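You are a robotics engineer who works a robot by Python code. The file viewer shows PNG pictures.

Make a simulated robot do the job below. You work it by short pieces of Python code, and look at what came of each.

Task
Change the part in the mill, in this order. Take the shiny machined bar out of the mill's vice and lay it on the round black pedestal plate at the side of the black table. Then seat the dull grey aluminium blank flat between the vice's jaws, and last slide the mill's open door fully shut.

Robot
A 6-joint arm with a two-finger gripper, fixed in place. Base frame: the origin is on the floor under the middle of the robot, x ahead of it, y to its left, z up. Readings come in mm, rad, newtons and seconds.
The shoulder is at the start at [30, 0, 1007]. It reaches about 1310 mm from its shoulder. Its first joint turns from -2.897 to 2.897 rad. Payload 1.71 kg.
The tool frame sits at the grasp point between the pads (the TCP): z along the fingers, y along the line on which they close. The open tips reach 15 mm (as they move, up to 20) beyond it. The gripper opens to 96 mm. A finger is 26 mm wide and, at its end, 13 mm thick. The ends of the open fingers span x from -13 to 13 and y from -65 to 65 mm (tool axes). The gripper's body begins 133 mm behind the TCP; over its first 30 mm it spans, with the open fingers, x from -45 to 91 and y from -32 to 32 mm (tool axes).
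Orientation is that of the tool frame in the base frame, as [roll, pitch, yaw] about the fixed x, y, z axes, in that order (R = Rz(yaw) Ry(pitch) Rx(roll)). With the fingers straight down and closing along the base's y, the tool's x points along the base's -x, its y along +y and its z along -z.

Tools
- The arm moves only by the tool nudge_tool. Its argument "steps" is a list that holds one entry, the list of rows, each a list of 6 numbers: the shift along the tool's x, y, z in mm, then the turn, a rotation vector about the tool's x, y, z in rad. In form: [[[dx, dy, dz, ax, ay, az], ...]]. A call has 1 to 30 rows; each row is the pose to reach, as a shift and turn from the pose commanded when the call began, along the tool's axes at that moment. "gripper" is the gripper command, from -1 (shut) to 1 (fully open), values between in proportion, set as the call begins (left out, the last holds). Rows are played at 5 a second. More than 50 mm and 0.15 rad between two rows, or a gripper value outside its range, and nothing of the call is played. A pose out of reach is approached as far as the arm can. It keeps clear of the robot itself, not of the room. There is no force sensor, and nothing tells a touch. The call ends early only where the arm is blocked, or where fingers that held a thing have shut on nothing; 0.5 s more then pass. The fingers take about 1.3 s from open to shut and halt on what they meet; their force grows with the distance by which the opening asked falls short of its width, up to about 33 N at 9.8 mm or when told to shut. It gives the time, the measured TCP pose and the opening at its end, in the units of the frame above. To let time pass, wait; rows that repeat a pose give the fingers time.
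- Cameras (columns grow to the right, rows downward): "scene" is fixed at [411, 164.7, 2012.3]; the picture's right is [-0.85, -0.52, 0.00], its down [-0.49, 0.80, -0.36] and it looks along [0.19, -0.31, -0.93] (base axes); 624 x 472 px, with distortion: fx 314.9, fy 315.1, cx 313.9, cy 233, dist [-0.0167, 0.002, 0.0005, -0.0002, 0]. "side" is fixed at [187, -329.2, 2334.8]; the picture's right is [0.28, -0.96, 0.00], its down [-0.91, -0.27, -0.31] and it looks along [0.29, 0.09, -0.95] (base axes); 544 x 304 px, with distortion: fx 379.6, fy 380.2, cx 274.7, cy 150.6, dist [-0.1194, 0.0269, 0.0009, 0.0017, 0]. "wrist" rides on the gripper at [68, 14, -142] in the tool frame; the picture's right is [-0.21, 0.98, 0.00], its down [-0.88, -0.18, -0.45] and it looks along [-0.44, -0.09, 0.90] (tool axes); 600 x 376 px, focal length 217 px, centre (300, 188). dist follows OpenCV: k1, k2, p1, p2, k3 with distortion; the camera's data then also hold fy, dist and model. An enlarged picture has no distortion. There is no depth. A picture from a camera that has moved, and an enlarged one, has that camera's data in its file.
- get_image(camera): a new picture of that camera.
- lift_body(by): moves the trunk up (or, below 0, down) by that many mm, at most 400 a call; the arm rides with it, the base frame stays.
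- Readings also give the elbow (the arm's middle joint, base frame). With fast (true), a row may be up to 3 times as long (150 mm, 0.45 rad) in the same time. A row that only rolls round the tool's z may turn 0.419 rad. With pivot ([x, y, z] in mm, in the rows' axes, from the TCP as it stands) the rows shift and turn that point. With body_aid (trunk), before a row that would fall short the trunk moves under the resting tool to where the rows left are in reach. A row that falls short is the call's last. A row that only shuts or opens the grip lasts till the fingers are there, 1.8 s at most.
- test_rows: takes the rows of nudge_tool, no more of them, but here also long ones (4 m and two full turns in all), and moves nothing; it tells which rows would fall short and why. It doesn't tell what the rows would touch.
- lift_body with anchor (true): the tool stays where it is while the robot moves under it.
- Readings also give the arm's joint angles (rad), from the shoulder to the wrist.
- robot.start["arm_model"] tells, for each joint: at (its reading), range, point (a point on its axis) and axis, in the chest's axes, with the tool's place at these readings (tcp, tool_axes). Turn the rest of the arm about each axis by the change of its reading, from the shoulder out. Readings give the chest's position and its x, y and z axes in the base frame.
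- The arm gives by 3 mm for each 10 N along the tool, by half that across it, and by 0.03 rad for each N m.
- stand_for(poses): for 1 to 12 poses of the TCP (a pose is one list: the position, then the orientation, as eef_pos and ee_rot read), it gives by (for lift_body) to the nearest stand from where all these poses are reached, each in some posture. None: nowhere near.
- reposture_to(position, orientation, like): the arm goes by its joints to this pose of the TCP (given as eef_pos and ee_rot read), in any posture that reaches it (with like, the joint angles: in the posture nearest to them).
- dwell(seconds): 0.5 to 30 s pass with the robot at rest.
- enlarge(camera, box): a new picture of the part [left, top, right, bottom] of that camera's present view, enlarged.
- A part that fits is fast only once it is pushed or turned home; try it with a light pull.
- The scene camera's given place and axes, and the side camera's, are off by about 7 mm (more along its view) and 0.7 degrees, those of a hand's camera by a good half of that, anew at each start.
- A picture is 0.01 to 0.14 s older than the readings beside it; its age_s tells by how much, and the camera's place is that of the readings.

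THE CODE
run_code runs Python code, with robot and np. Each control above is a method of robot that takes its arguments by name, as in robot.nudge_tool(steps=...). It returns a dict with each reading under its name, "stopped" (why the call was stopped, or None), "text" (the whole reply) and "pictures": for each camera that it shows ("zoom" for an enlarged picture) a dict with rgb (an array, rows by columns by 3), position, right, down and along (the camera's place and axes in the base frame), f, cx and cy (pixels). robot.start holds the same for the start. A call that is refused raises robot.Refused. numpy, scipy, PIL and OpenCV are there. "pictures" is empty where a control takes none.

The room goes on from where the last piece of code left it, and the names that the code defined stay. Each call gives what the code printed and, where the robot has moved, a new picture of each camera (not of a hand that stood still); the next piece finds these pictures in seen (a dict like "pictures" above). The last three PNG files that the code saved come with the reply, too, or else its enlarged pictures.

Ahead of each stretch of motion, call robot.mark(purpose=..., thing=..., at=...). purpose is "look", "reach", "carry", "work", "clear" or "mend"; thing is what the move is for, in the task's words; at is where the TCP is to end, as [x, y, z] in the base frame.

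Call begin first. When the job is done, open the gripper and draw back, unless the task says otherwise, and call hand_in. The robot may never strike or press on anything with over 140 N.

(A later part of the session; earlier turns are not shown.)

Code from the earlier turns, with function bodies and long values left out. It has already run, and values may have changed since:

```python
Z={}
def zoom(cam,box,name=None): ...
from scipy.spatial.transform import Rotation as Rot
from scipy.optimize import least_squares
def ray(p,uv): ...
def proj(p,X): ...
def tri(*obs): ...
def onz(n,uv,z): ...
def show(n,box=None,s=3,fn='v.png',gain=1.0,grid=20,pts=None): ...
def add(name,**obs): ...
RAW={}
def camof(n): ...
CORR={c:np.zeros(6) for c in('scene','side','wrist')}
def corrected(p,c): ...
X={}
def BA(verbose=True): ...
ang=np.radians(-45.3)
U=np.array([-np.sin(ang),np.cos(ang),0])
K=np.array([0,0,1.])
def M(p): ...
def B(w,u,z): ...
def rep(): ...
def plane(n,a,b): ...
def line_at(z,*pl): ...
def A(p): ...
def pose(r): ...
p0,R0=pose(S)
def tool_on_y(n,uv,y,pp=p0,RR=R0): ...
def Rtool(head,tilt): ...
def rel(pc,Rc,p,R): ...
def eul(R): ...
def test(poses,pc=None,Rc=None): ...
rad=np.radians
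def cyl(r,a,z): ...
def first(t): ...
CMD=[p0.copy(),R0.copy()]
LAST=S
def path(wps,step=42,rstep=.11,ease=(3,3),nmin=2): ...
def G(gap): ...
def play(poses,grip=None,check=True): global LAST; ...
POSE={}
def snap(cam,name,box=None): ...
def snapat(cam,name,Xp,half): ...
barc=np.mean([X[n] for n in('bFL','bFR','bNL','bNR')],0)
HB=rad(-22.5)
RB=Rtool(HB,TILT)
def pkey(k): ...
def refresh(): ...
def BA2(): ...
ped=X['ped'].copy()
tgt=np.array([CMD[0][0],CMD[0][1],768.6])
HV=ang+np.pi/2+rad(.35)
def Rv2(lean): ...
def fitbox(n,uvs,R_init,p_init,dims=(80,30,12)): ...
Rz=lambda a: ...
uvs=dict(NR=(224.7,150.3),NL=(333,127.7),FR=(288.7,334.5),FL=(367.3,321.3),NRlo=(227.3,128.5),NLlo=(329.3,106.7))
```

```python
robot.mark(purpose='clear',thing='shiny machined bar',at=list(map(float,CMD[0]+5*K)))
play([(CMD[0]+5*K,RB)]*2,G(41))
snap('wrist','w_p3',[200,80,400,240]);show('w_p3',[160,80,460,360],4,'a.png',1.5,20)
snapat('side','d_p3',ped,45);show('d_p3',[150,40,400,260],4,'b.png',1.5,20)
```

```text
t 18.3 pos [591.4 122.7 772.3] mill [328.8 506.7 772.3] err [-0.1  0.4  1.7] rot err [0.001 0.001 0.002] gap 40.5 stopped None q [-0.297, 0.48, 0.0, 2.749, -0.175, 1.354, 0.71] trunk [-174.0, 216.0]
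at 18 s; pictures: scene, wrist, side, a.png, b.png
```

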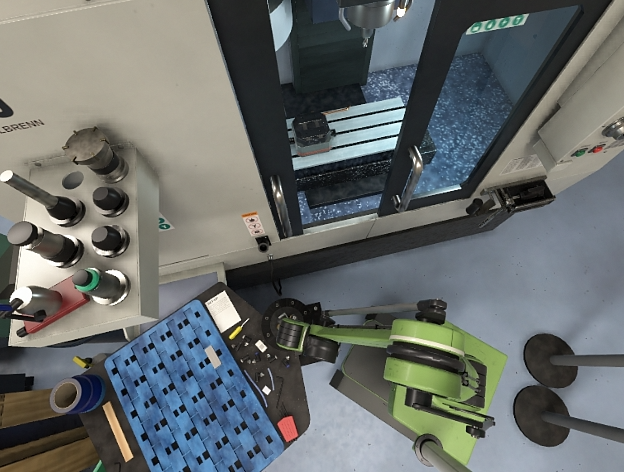

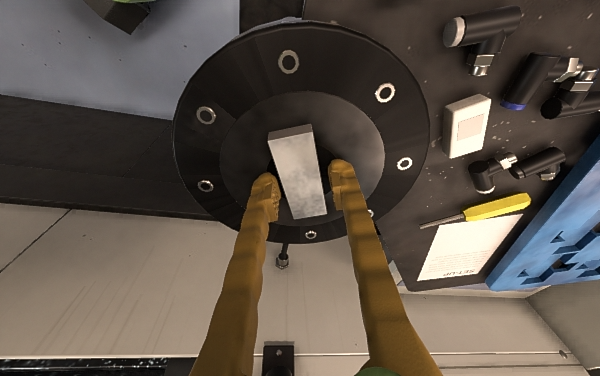

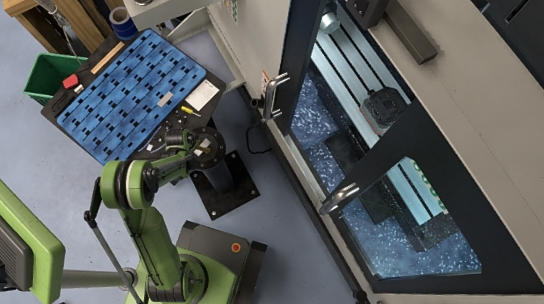

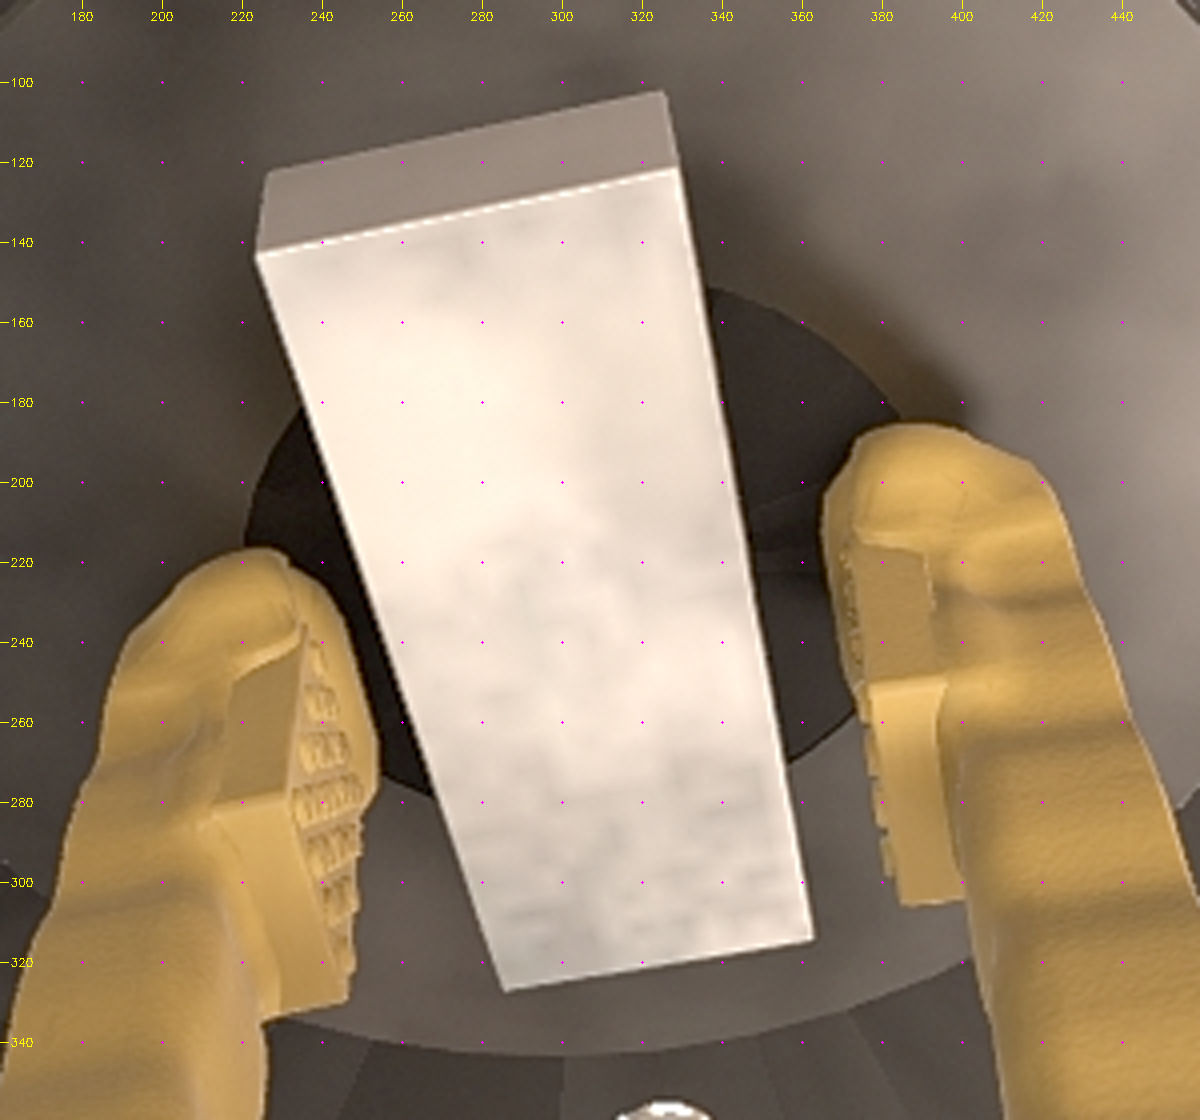

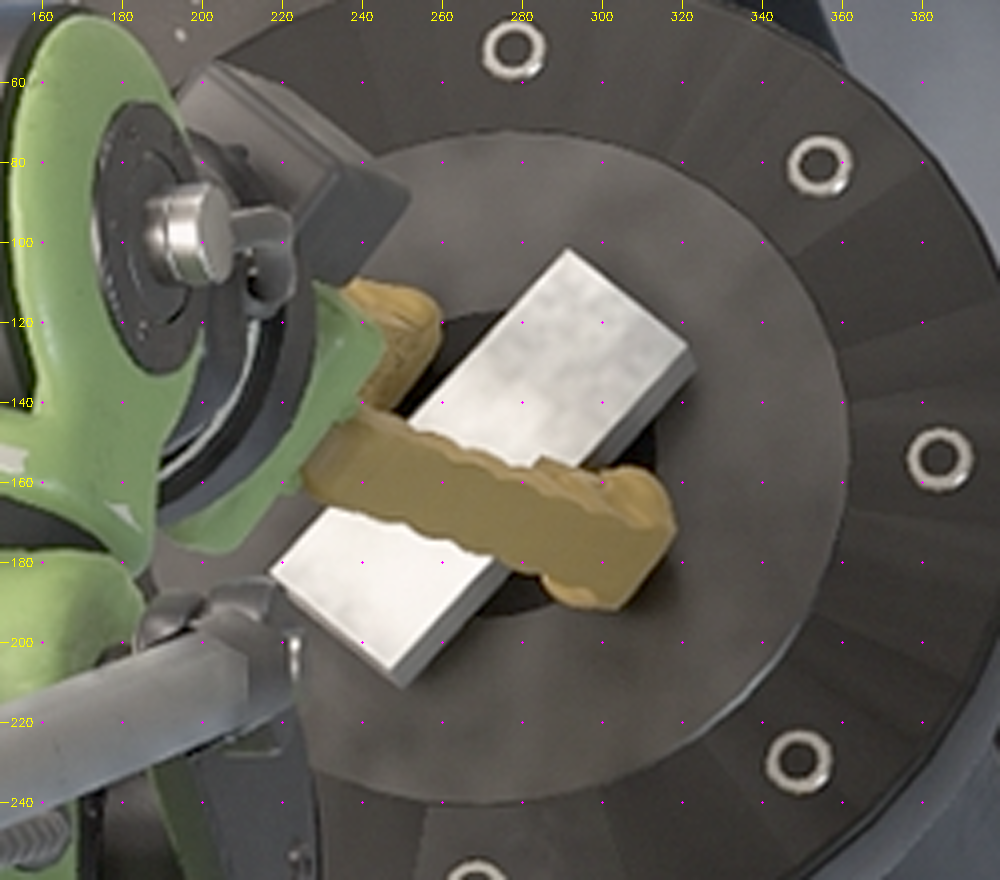

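```python
fitbox('w_p3',dict(NR=(223.3,143.7),NL=(329,121.5),FR=(285.5,327.7),FL=(363,314.3),NRlo=(226,122.7),NLlo=(325.7,101.7)),Rz(HB),ped+12*K)
pp,RR=pose(LAST)
for uv in[(318.5,172),(304.5,191.5)]: print([tool_on_y('d_p3',uv,y,pp,RR) for y in(-33,-35,-37)])
for uv in[(191.5,237.5),(230,217),(253.5,275)]: print('L',[tool_on_y('w_p3',uv,y,pp,RR) for y in(-20.5,-22,-24,-33,-35,-37)])
for uv in[(419,195),(374,189)]: print('R',[tool_on_y('w_p3',uv,y,pp,RR) for y in(20.5,22,24,33,35,37)])
x,r=tri(('d_p3',(304.5,191.5)),('w_p3',(191.5,237.5)));print(RR.T@(x-pp),r)
bc=np.mean([X['blk%d'%i] for i in(1,2,3,4)],0);d=X['blk1']+X['blk2']-X['blk3']-X['blk4'];HB=np.arctan2(d[1],d[0]);print(bc,np.degrees(HB))
for i in range(1,5): print((Rz(HB).T@(X['rc%d'%i]-bc)).round(1))
```

```text
top centre [589.9 122.6 762.3] [327.8 505.5 762.3] rpy deg [ -0.237  -0.38  -22.677] res 0.55
[array([ -5.4, -33. ,  29.4]), array([ -6.2, -35. ,  23.5]), array([ -6.9, -37. ,  17.6])]
[array([ 12.6, -33. ,  30.9]), array([ 11.7, -35. ,  25. ]), array([ 10.9, -37. ,  19.1])]
L [array([ 31.6, -20.5, -37.8]), array([ 29.7, -22. , -33.3]), array([ 27.3, -24. , -27.2]), array([ 16.3, -33. ,  -0.2]), array([ 13.8, -35. ,   5.8]), array([ 11.4, -37. ,  11.8])]
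L [array([ 19.2, -20.5,   3.2]), array([ 16.9, -22. ,   9.5]), array([ 13.7, -24. ,  17.8]), array([ -0.5, -33. ,  55.6]), array([ -3.7, -35. ,  64. ]), array([ -6.9, -37. ,  72.4])]
L [array([ -6.9, -20.5,  12.7]), array([-10.4, -22. ,  19.4]), array([-15.1, -24. ,  28.4]), array([-36.2, -33. ,  68.6]), array([-40.9, -35. ,  77.6]), array([-45.5, -37. ,  86.5])]
R [array([ 56.6,  20.5, -99.4]), array([ 52.8,  22. , -89.9]), array([ 47.6,  24. , -77.3]), array([ 24.5,  33. , -20.5]), array([19.4, 35. , -7.9]), array([14.2, 37. ,  4.7])]
R [array([ 37.7,  20.5, -45.5]), array([ 29.5,  22. , -23.8]), array([18.7, 24. ,  5.2]), array([-30.3,  33. , 135.4]), array([-41.1,  35. , 164.3]), array([-52. ,  37. , 193.3])]
[ 10.216 -38.223  15.144] [0.2, 0.2]
[759.008 367.993 760.121] -22.3061331946459
[ 12.1 -33.   -4.4]
[-11.4 -33.   -4.4]
[11.8 33.7 -4.5]
[-11.8  33.5  -4.5]
at 18 s; pictures: none, as the robot has not moved
```

```python
def in_tool(n,uvs,R_init,p_init):
    Z['w_tmp']=corrected(RAW[n],CORR['wrist']);c,R=fitbox('w_tmp',uvs,R_init,p_init);del Z['w_tmp']
    pp,RR=POSE[n];ct=RR.T@(c-pp);Rt=RR.T@R;print('  in tool',ct.round(2),'axes',Rt[:,0].round(3),Rt[:,2].round(3));return ct,Rt
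in_tool('w_p2',uvs,Rz(HB),ped+12*K);in_tool('w_v3',uvs,Rz(ang),barc)
RB0=Rtool(HB,0)
pre=np.array([bc[0],bc[1],794.])+[.7,.3,-1.5]
pl=path([(CMD[0]+[-3,2,32],RB),(np.array([640,190,838.]),Rtool(HB,rad(11))),(np.array([740,340,825.]),Rtool(HB,rad(1))),(pre,RB0)],step=38)
robot.mark(purpose='reach',thing='dull grey aluminium blank',at=[float(bc[0]),float(bc[1]),773.])
play(pl)
snap('wrist','w_b2',[200,80,400,240]);show('w_b2',[150,40,470,340],4,'a.png',1.2,20,[proj(Z['w_b2'],X[n]) for n in X if n[:2] in('bl','rc')])
snapat('side','d_b2',bc,45);show('d_b2',[150,40,400,260],4,'b.png',1.2,20)
snapat('scene','s_b2',bc,50);show('s_b2',[180,110,440,360],4,'c.png',1.2,20)
```

```text
top centre [589.4 122.3 766.4] [327.7 505.  766.4] rpy deg [  0.017   0.02  -22.404] res 0.59
  in tool [3.   0.85 5.78] axes [-0.966  0.004  0.258] [-0.258 -0.001 -0.966]
top centre [ 916.1 -584.1  975.3] [1059.6  240.3  975.3] rpy deg [  0.069  -0.14  -45.126] res 0.58
  in tool [2.76 1.28 6.91] axes [-0.966  0.003  0.26 ] [-0.26  -0.001 -0.966]
t 21.2 pos [757.1 368.5 793.6] mill [270.6 797.3 793.6] err [-2.6  0.2  1.1] rot err [ 0.002 -0.005 -0.002] gap 40.5 stopped None q [-0.478, 0.785, 0.0, 2.285, -0.014, 1.555, 0.867] trunk [-174.0, 216.0]
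at 21 s; pictures: scene, wrist, side, a.png, b.png, c.png
```

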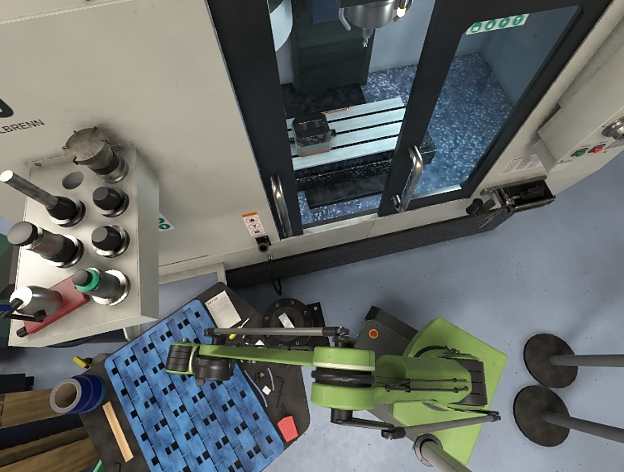

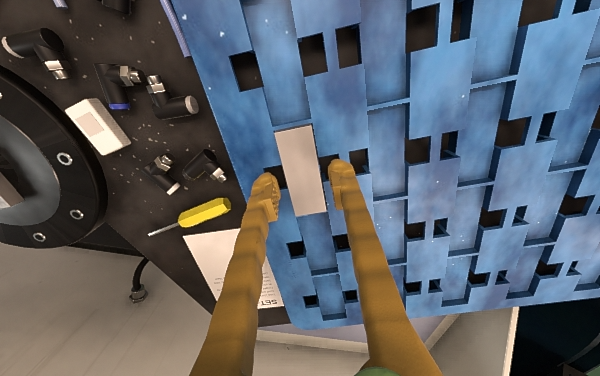

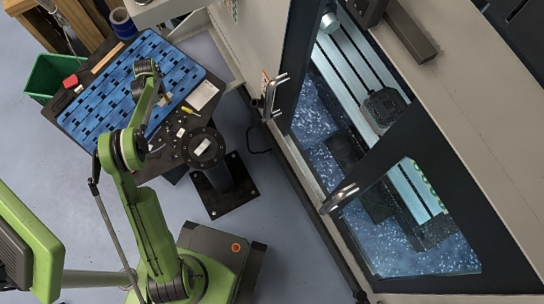

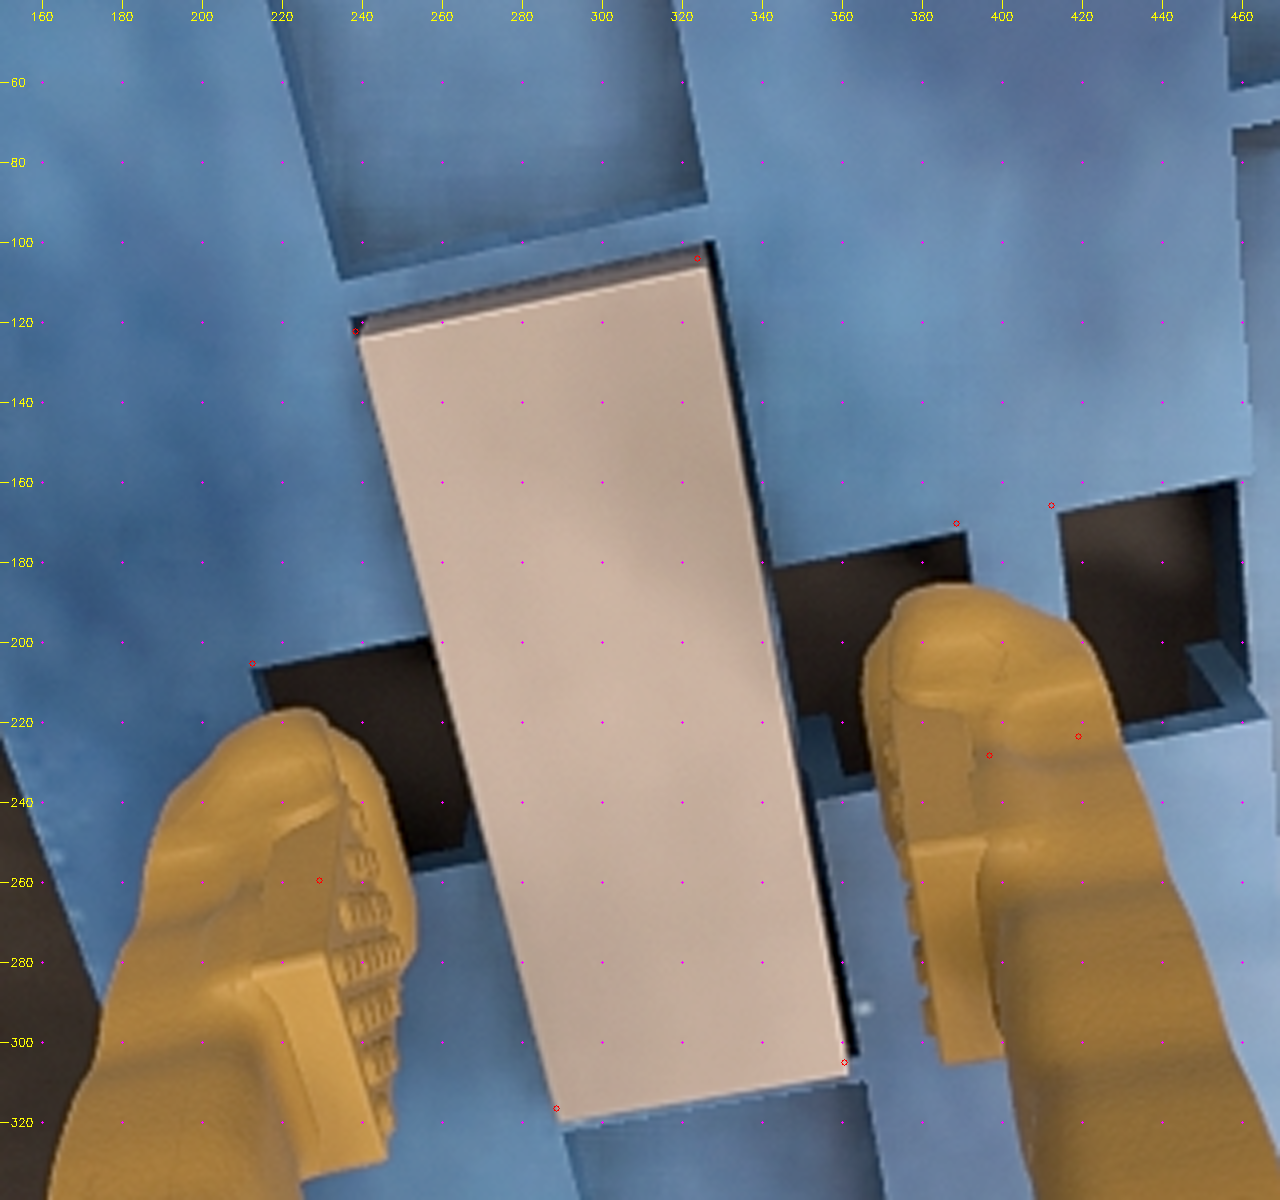

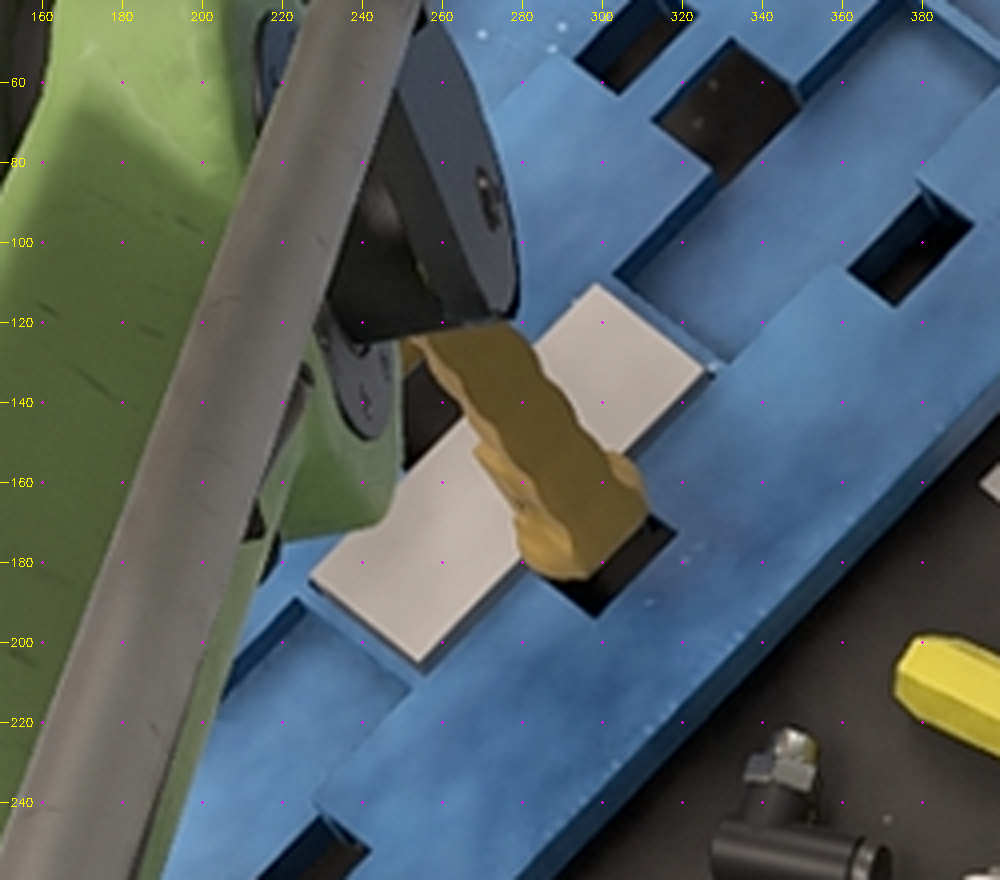

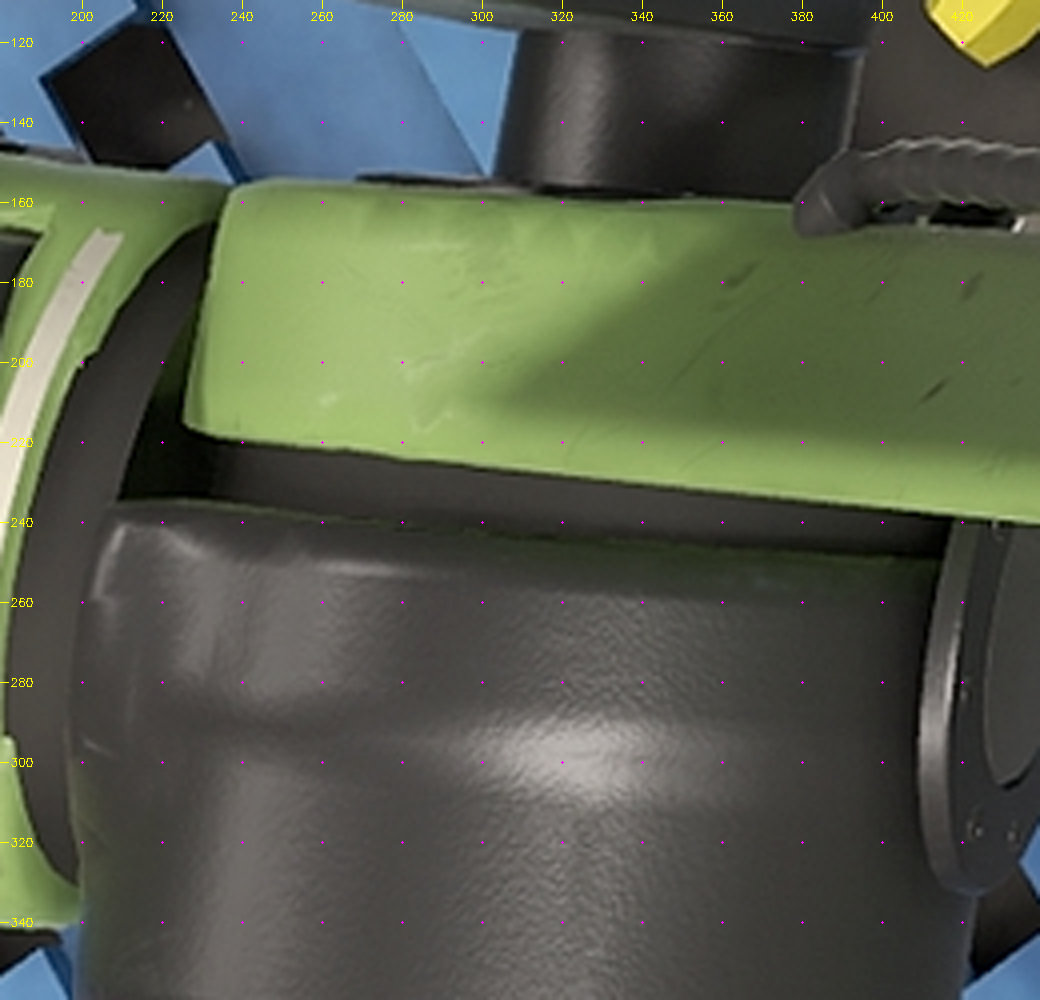

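```python
POSE['wrist0']=(p0,R0)
ms=[]
for n in('wrist0','w_v1','w_v2','w_v3','w_p1','w_p2','w_p3','w_b2'):
    pp,RR=POSE[n];c=RAW[n];m=np.r_[RR.T@(c['position']-pp),Rot.from_matrix(RR.T@np.array([c['right'],c['down'],c['along']]).T).as_rotvec()];ms.append(m);print(n,m)
ms=np.mean(ms,0)
def toolcam(n):
    q=dict(RAW[n]);q['position']=ms[:3];q['right'],q['down'],q['along']=Rot.from_rotvec(ms[3:]).as_matrix().T
    return corrected(q,CORR['wrist'])
def in_tool(n,uvs):
    Z['w_tmp']=toolcam(n);c,R=fitbox('w_tmp',uvs,np.diag([-1.,1,-1]),np.array([0,0,10.]));del Z['w_tmp'];return c,R
in_tool('w_p2',uvs)
ub=dict(NR=(239,124.7),NL=(326,105.7),FR=(289.3,320),FL=(361.7,308))
cb,Rb=in_tool('w_b2',ub)
fitbox('w_b2',ub,Rz(HB),bc)
tc=toolcam('w_b2')
def sym(a,b,y0):
    o,d1=ray(tc,a);_,d2=ray(tc,b);m=np.array([1,-1,1]);o2=o*m+[0,2*y0,0];d2=d2*m
    t=np.linalg.lstsq(np.c_[d1,-d2],o2-o,rcond=None)[0];return (o+t[0]*d1-[0,y0,0]).round(1),round(float(np.linalg.norm(o+t[0]*d1-o2-t[1]*d2)),2)
for y0 in(0,.5,1):
    print(y0,sym((246.3,329),(385.3,305),y0),sym((230.5,278.5),(376.7,250.5),y0),sym((235,236),(372.5,212),y0),sym((191.5,237.5),(419,195),y0))
```

```text
wrist0 [  66.078   15.224 -143.259   -0.334   -0.409    1.744]
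w_v1 [  67.767   14.372 -142.503   -0.33    -0.409    1.741]
w_v2 [  67.458   14.659 -141.384   -0.332   -0.41     1.741]
w_v3 [  67.582   14.896 -142.465   -0.33    -0.409    1.744]
w_p1 [  68.603   14.844 -142.539   -0.33    -0.409    1.742]
w_p2 [  68.007   14.328 -143.518   -0.332   -0.409    1.743]
w_p3 [  68.215   13.674 -143.78    -0.334   -0.41     1.742]
w_b2 [  65.722   15.418 -144.455   -0.331   -0.411    1.744]
top centre [2.5 1.1 6.3] [0.9 2.5 6.3] rpy deg [-179.909  -14.991  179.784] res 0.58
top centre [-0.3  0.1 33.3] [-0.3 -0.1 33.3] rpy deg [179.906   1.33  179.97 ] res 0.54
top centre [759.3 368.2 761.8] [272.4 798.7 761.8] rpy deg [ -0.231  -1.607 -22.268] res 0.54
0 (array([-15.9, -22.3,  -5.9]), 0.23) (array([  3.3, -22.2,  -6.6]), 0.57) (array([  4.1, -24.4,  23.3]), 0.55) (array([  4.3, -41.6,  29.1]), 0.07)
0.5 (array([-12.9, -21.5, -10.5]), 0.22) (array([  5.6, -21.4, -11.1]), 0.55) (array([  6.4, -23.6,  17.8]), 0.53) (array([  6.6, -40.2,  23.4]), 0.07)
1 (array([ -9.9, -20.8, -15. ]), 0.21) (array([  8. , -20.7, -15.6]), 0.53) (array([  8.7, -22.8,  12.3]), 0.51) (array([  8.9, -38.8,  17.7]), 0.07)
at 21 s; pictures: none, as the robot has not moved
```

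```python
def sym2(n1,a,n2,b,y0=1.05):
    o,d1=ray(toolcam(n1),a);_,d2=ray(toolcam(n2),b);m=np.array([1,-1,1]);o2=o*m+[0,2*y0,0];d2=d2*m
    t=np.linalg.lstsq(np.c_[d1,-d2],o2-o,rcond=None)[0];return (o+t[0]*d1-[-.8,y0,0]).round(1),round(float(np.linalg.norm(o+t[0]*d1-o2-t[1]*d2)),2)
print('96',[sym2('w_f1',a,'w_f2',b) for a,b in[((364,310),(216,333)),((318,194),(207,201)),((316,105),(211,112)),((212,117),(330,78))]])
print('52',[sym2('w_v1',a,'w_v1',b) for a,b in[((111,312),(419,260)),((80,218),(408,157)),((87,142),(401,89)),((8,150),(486,58))]])
print('30',[sym2('w_p2',a,'w_p2',b) for a,b in[((261.5,326),(368.5,308)),((247,277),(361,253)),((250,237),(356,215)),((208.5,234),(401,198))]])
snap('wrist','w_f3',[240,160,300,230]);snap('wrist','w_f4',[310,145,370,215])
show('w_f3',[170,30,430,350],3,'a.png',1.2,20);show('w_f4',[170,30,430,350],3,'b.png',1.2,20)
snap('side','d_b3',[140,88,184,113]);show('d_b3',None,2,'c.png',1.2,20)
```

```text
96 [(array([ -8.9, -42. , -18.6]), 0.26), (array([  9. , -42.1, -18.6]), 0.49), (array([  9.4, -49.4,   7.3]), 0.31), (array([  9.5, -66. ,   9.7]), 0.23)]
52 [(array([ -8.4, -24.9, -16.6]), 0.08), (array([  8.5, -25.6, -14.8]), 0.38), (array([  9.6, -28.4,  12.2]), 0.95), (array([  9.5, -44.2,  15.5]), 0.44)]
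30 [(array([ -8. , -15.8, -16.4]), 0.03), (array([  7.8, -16.3, -14.5]), 1.02), (array([  9.8, -17.3,   8.7]), 0.72), (array([  9.5, -32.9,  18.3]), 0.05)]
at 21 s; pictures: a.png, b.png, c.png
```

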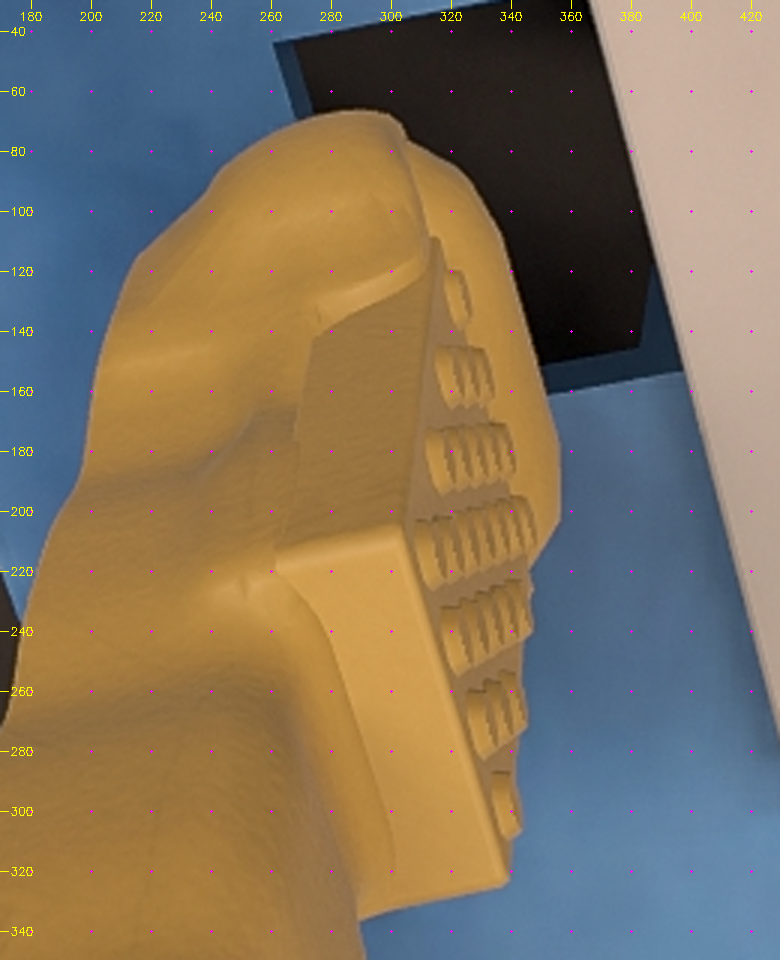

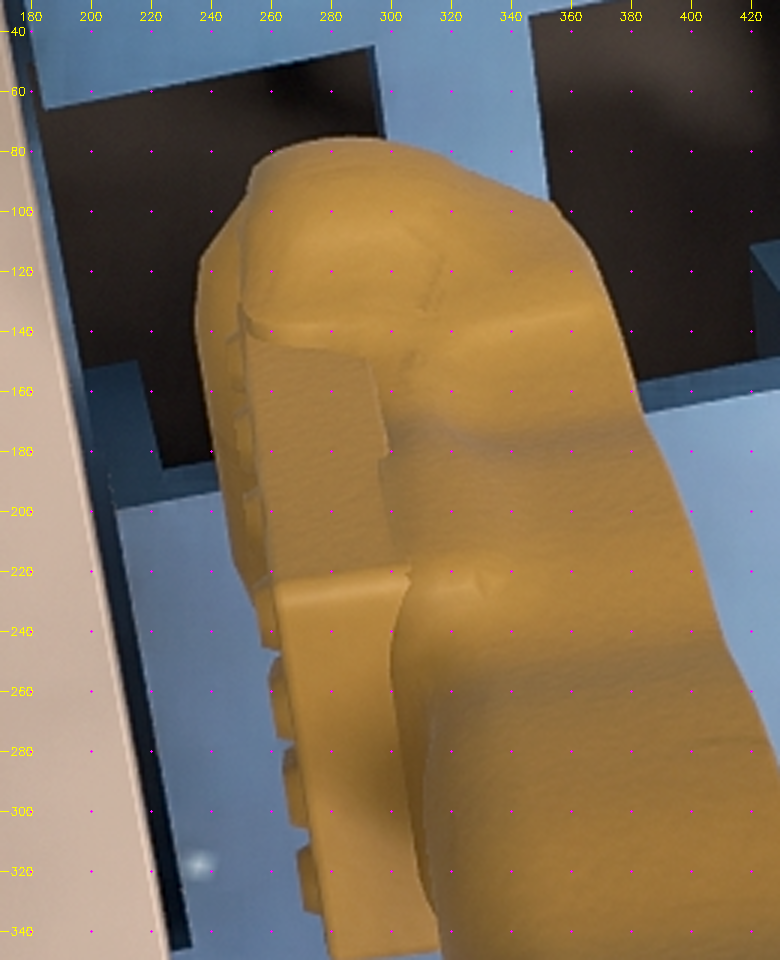

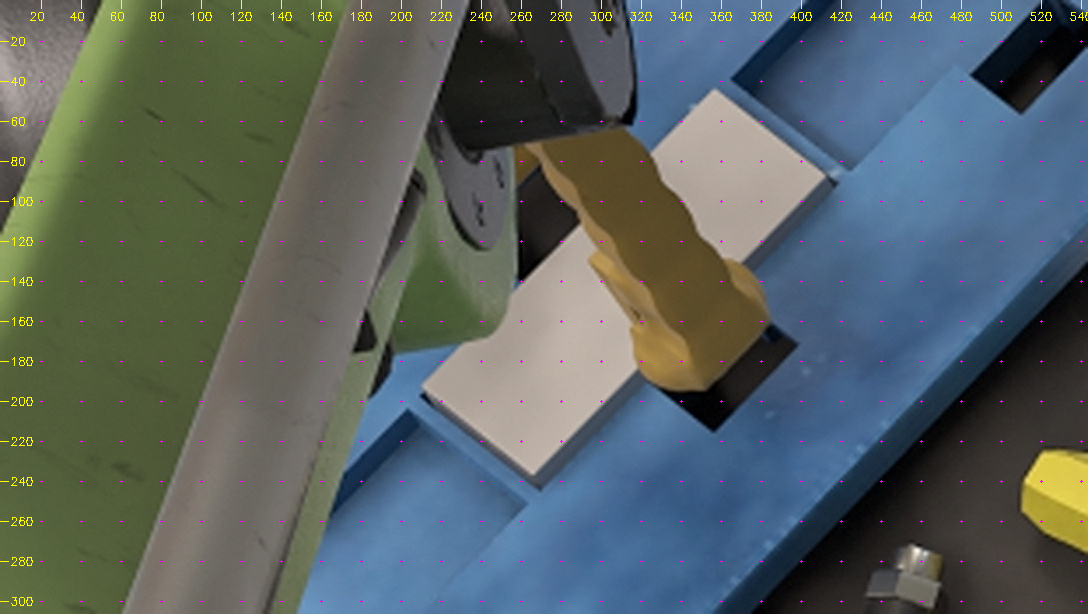

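```python
def tz(n,uv,z):
    o,d=ray(toolcam(n),uv);return (o+d*(z-o[2])/d[2]-[-.8,1.05,0]).round(1)
for z in(33,34):
    q=np.array([tz('w_b2',uv,z) for uv in ub.values()]);print(z,q.tolist(),q.mean(0))
    print([tz('w_b2',uv,z+4.4).tolist() for uv in[(212,206.5),(391,172),(270,255),(353,239.5)]])
dxy=np.array([tz('w_b2',uv,33.5) for uv in ub.values()]).mean(0);dxy[2]=0;print(dxy)
dxy=np.clip(dxy,-2,2)
tgt=CMD[0]+CMD[1]@dxy-16.5*K
play(path([(tgt,RB0)],step=12,ease=(1.5,2.5)),G(37))
snap('wrist','w_b4',[200,80,400,240]);show('w_b4',[150,60,470,360],4,'a.png',1.2,20)
snap('side','d_b4',[140,88,184,113]);show('d_b4',None,2,'c.png',1.2,20)
```

```text
33 [[40.6, -15.8, 33.0], [40.9, 14.1, 33.0], [-39.9, -15.8, 33.0], [-40.0, 13.9, 33.0]] [ 0.4 -0.9 33. ]
[[12.4, -34.1, 37.4], [12.4, 32.9, 37.4], [-11.6, -17.5, 37.4], [-11.4, 15.3, 37.4]]
34 [[40.4, -15.9, 34.0], [40.7, 14.1, 34.0], [-40.6, -16.0, 34.0], [-40.6, 13.9, 34.0]] [-0.025 -0.975 34.   ]
[[12.1, -34.4, 38.4], [12.0, 33.0, 38.4], [-12.1, -17.7, 38.4], [-11.9, 15.3, 38.4]]
[ 0.2   -0.925  0.   ]
t 22.0 pos [758.8 366.9 779.1] mill [272.9 797.4 779.1] err [-0.4 -0.6  3.1] rot err [-0.006  0.004 -0.001] gap 36.3 stopped None q [-0.475, 0.808, 0.0, 2.311, -0.003, 1.555, 0.862] trunk [-174.0, 216.0]
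at 22 s; pictures: scene, wrist, side, a.png, c.png
```

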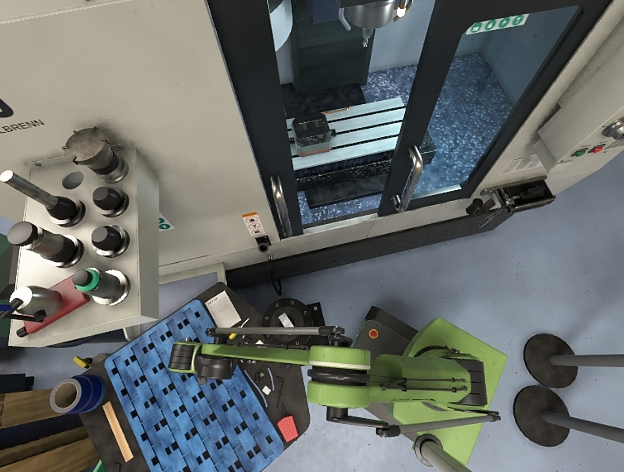

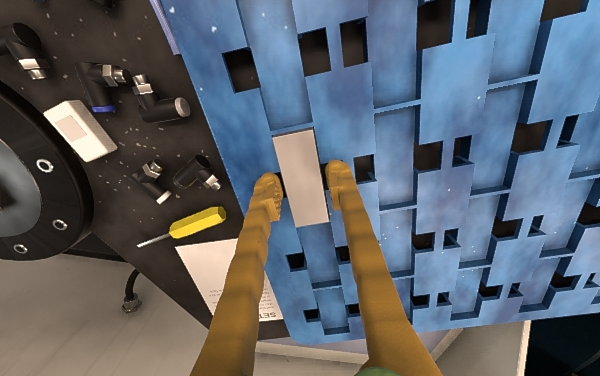

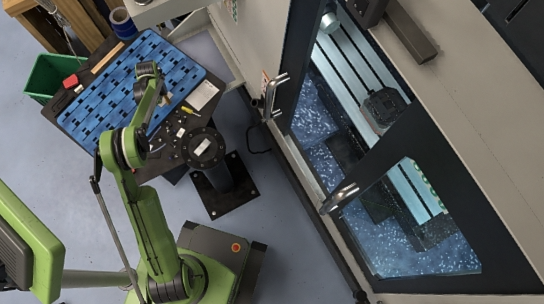

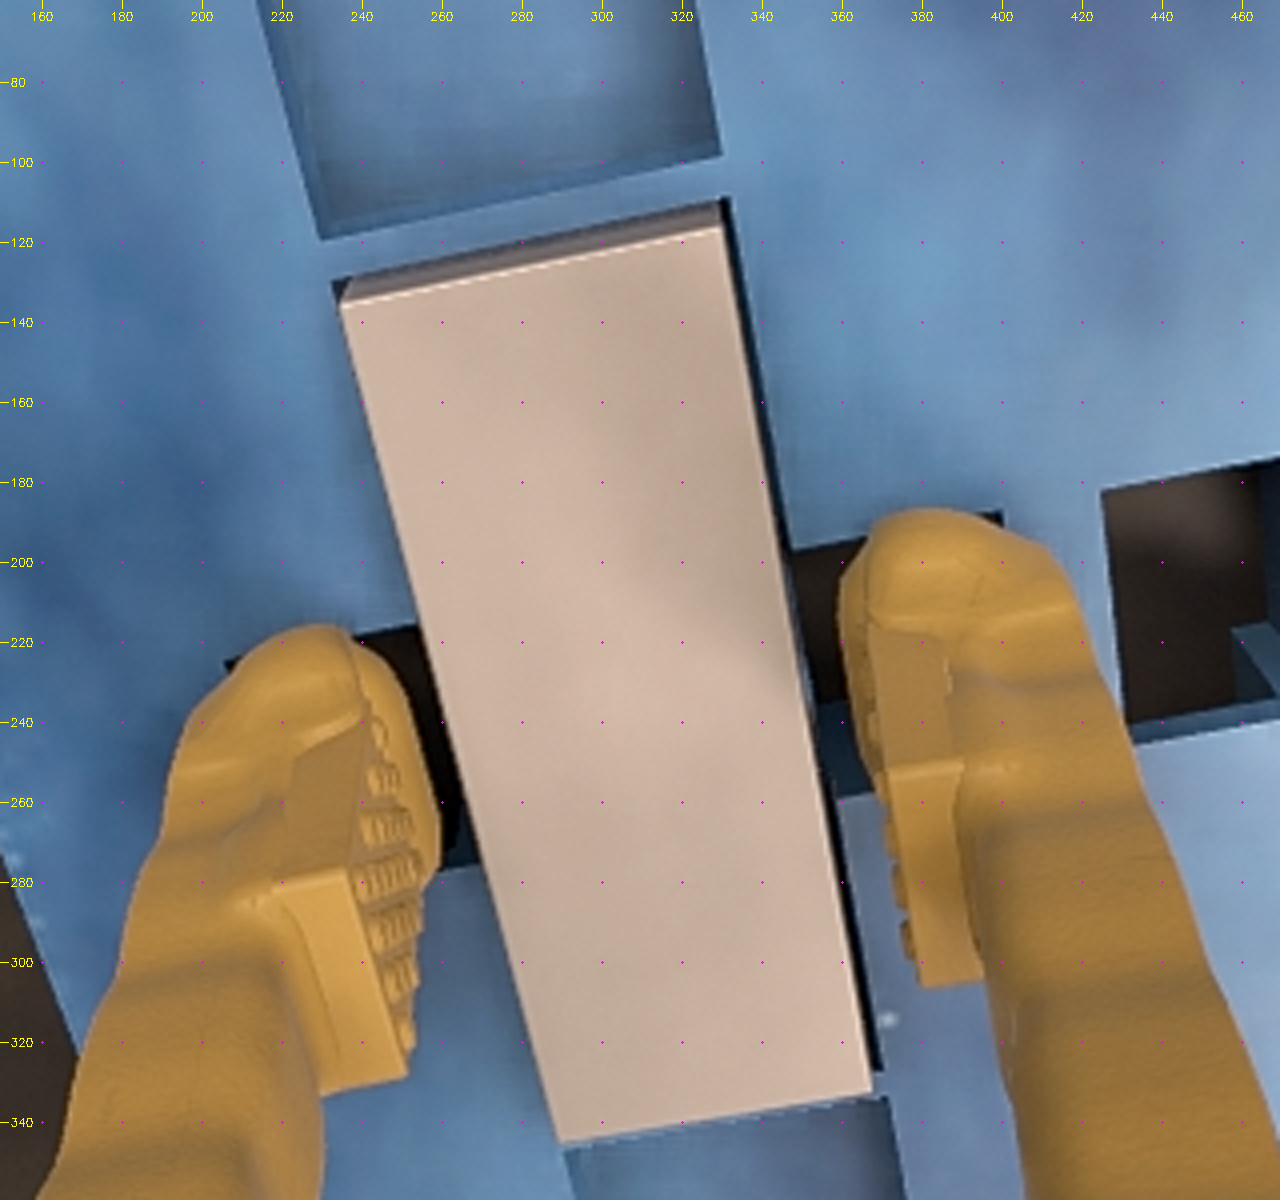

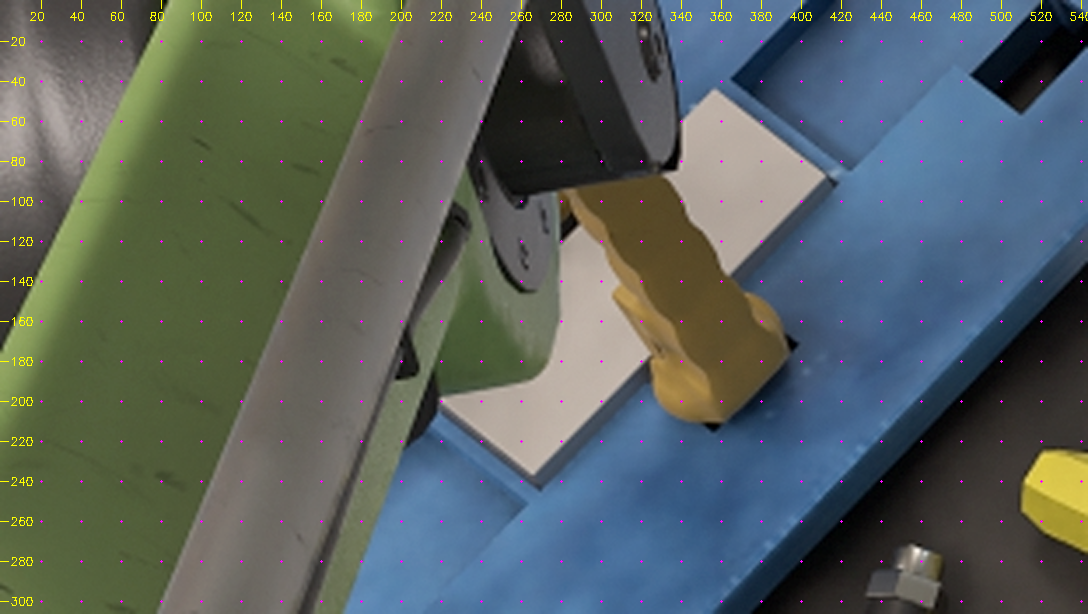

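```python
ub4=dict(NR=(234.3,136),NL=(330,115.3),FR=(289.3,345.3),FL=(367.7,332))
for z in(18,19,20):
    q=np.array([tz('w_b4',uv,z) for uv in ub4.values()]);print(z,q.tolist(),q.mean(0))
    print([tz('w_b4',uv,z+4.4).tolist() for uv in[(205,224.7),(400.3,186.7),(270.5,276),(359,259.3)]])
```

```text
18 [[40.3, -15.5, 18.0], [40.6, 14.8, 18.0], [-41.4, -15.7, 18.0], [-41.1, 14.5, 18.0]] [-0.4   -0.475 18.   ]
[[11.5, -34.3, 22.4], [11.9, 33.7, 22.4], [-12.8, -16.7, 22.4], [-12.4, 16.0, 22.4]]
19 [[40.1, -15.7, 19.0], [40.4, 14.8, 19.0], [-42.1, -15.9, 19.0], [-41.8, 14.5, 19.0]] [-0.85  -0.575 19.   ]
[[11.2, -34.6, 23.4], [11.5, 33.8, 23.4], [-13.4, -16.8, 23.4], [-12.9, 16.0, 23.4]]
20 [[39.9, -15.9, 20.0], [40.2, 14.8, 20.0], [-42.8, -16.1, 20.0], [-42.6, 14.5, 20.0]] [-1.325 -0.675 20.   ]
[[10.8, -34.9, 24.4], [11.1, 33.9, 24.4], [-13.9, -17.0, 24.4], [-13.5, 16.0, 24.4]]
at 22 s; pictures: none, as the robot has not moved
```

```python
c=CMD[0]+CMD[1]@np.array([-.2,-.3,0])
play([(c-0.5*K,RB0),(c-2*K,RB0),(c-3.8*K,RB0)],G(31))
snap('wrist','w_b5',[200,80,400,240]);show('w_b5',[150,70,470,370],4,'a.png',1.2,20)
play([(CMD[0],RB0)],-1)
snap('wrist','w_b6',[200,80,400,240]);show('w_b6',[150,70,470,370],4,'b.png',1.2,20)
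snap('side','d_b6',[140,88,184,113]);show('d_b6',None,2,'c.png',1.2,20)
```

```text
t 23.3 pos [759.6 367.7 775.8] mill [272.9 798.6 775.8] err [0.4 0.5 3.6] rot err [-0.004  0.005 -0.001] gap 30.4 stopped None q [-0.475, 0.812, 0.0, 2.311, -0.003, 1.559, 0.862] trunk [-174.0, 216.0]
t 24.3 pos [759.6 367.6 775.9] mill [273.  798.5 775.9] err [0.4 0.4 3.7] rot err [-0.004  0.004 -0.001] gap 29.8 stopped None q [-0.475, 0.812, 0.0, 2.311, -0.003, 1.557, 0.862] trunk [-174.0, 216.0]
at 24 s; pictures: scene, wrist, side, a.png, b.png, c.png
```

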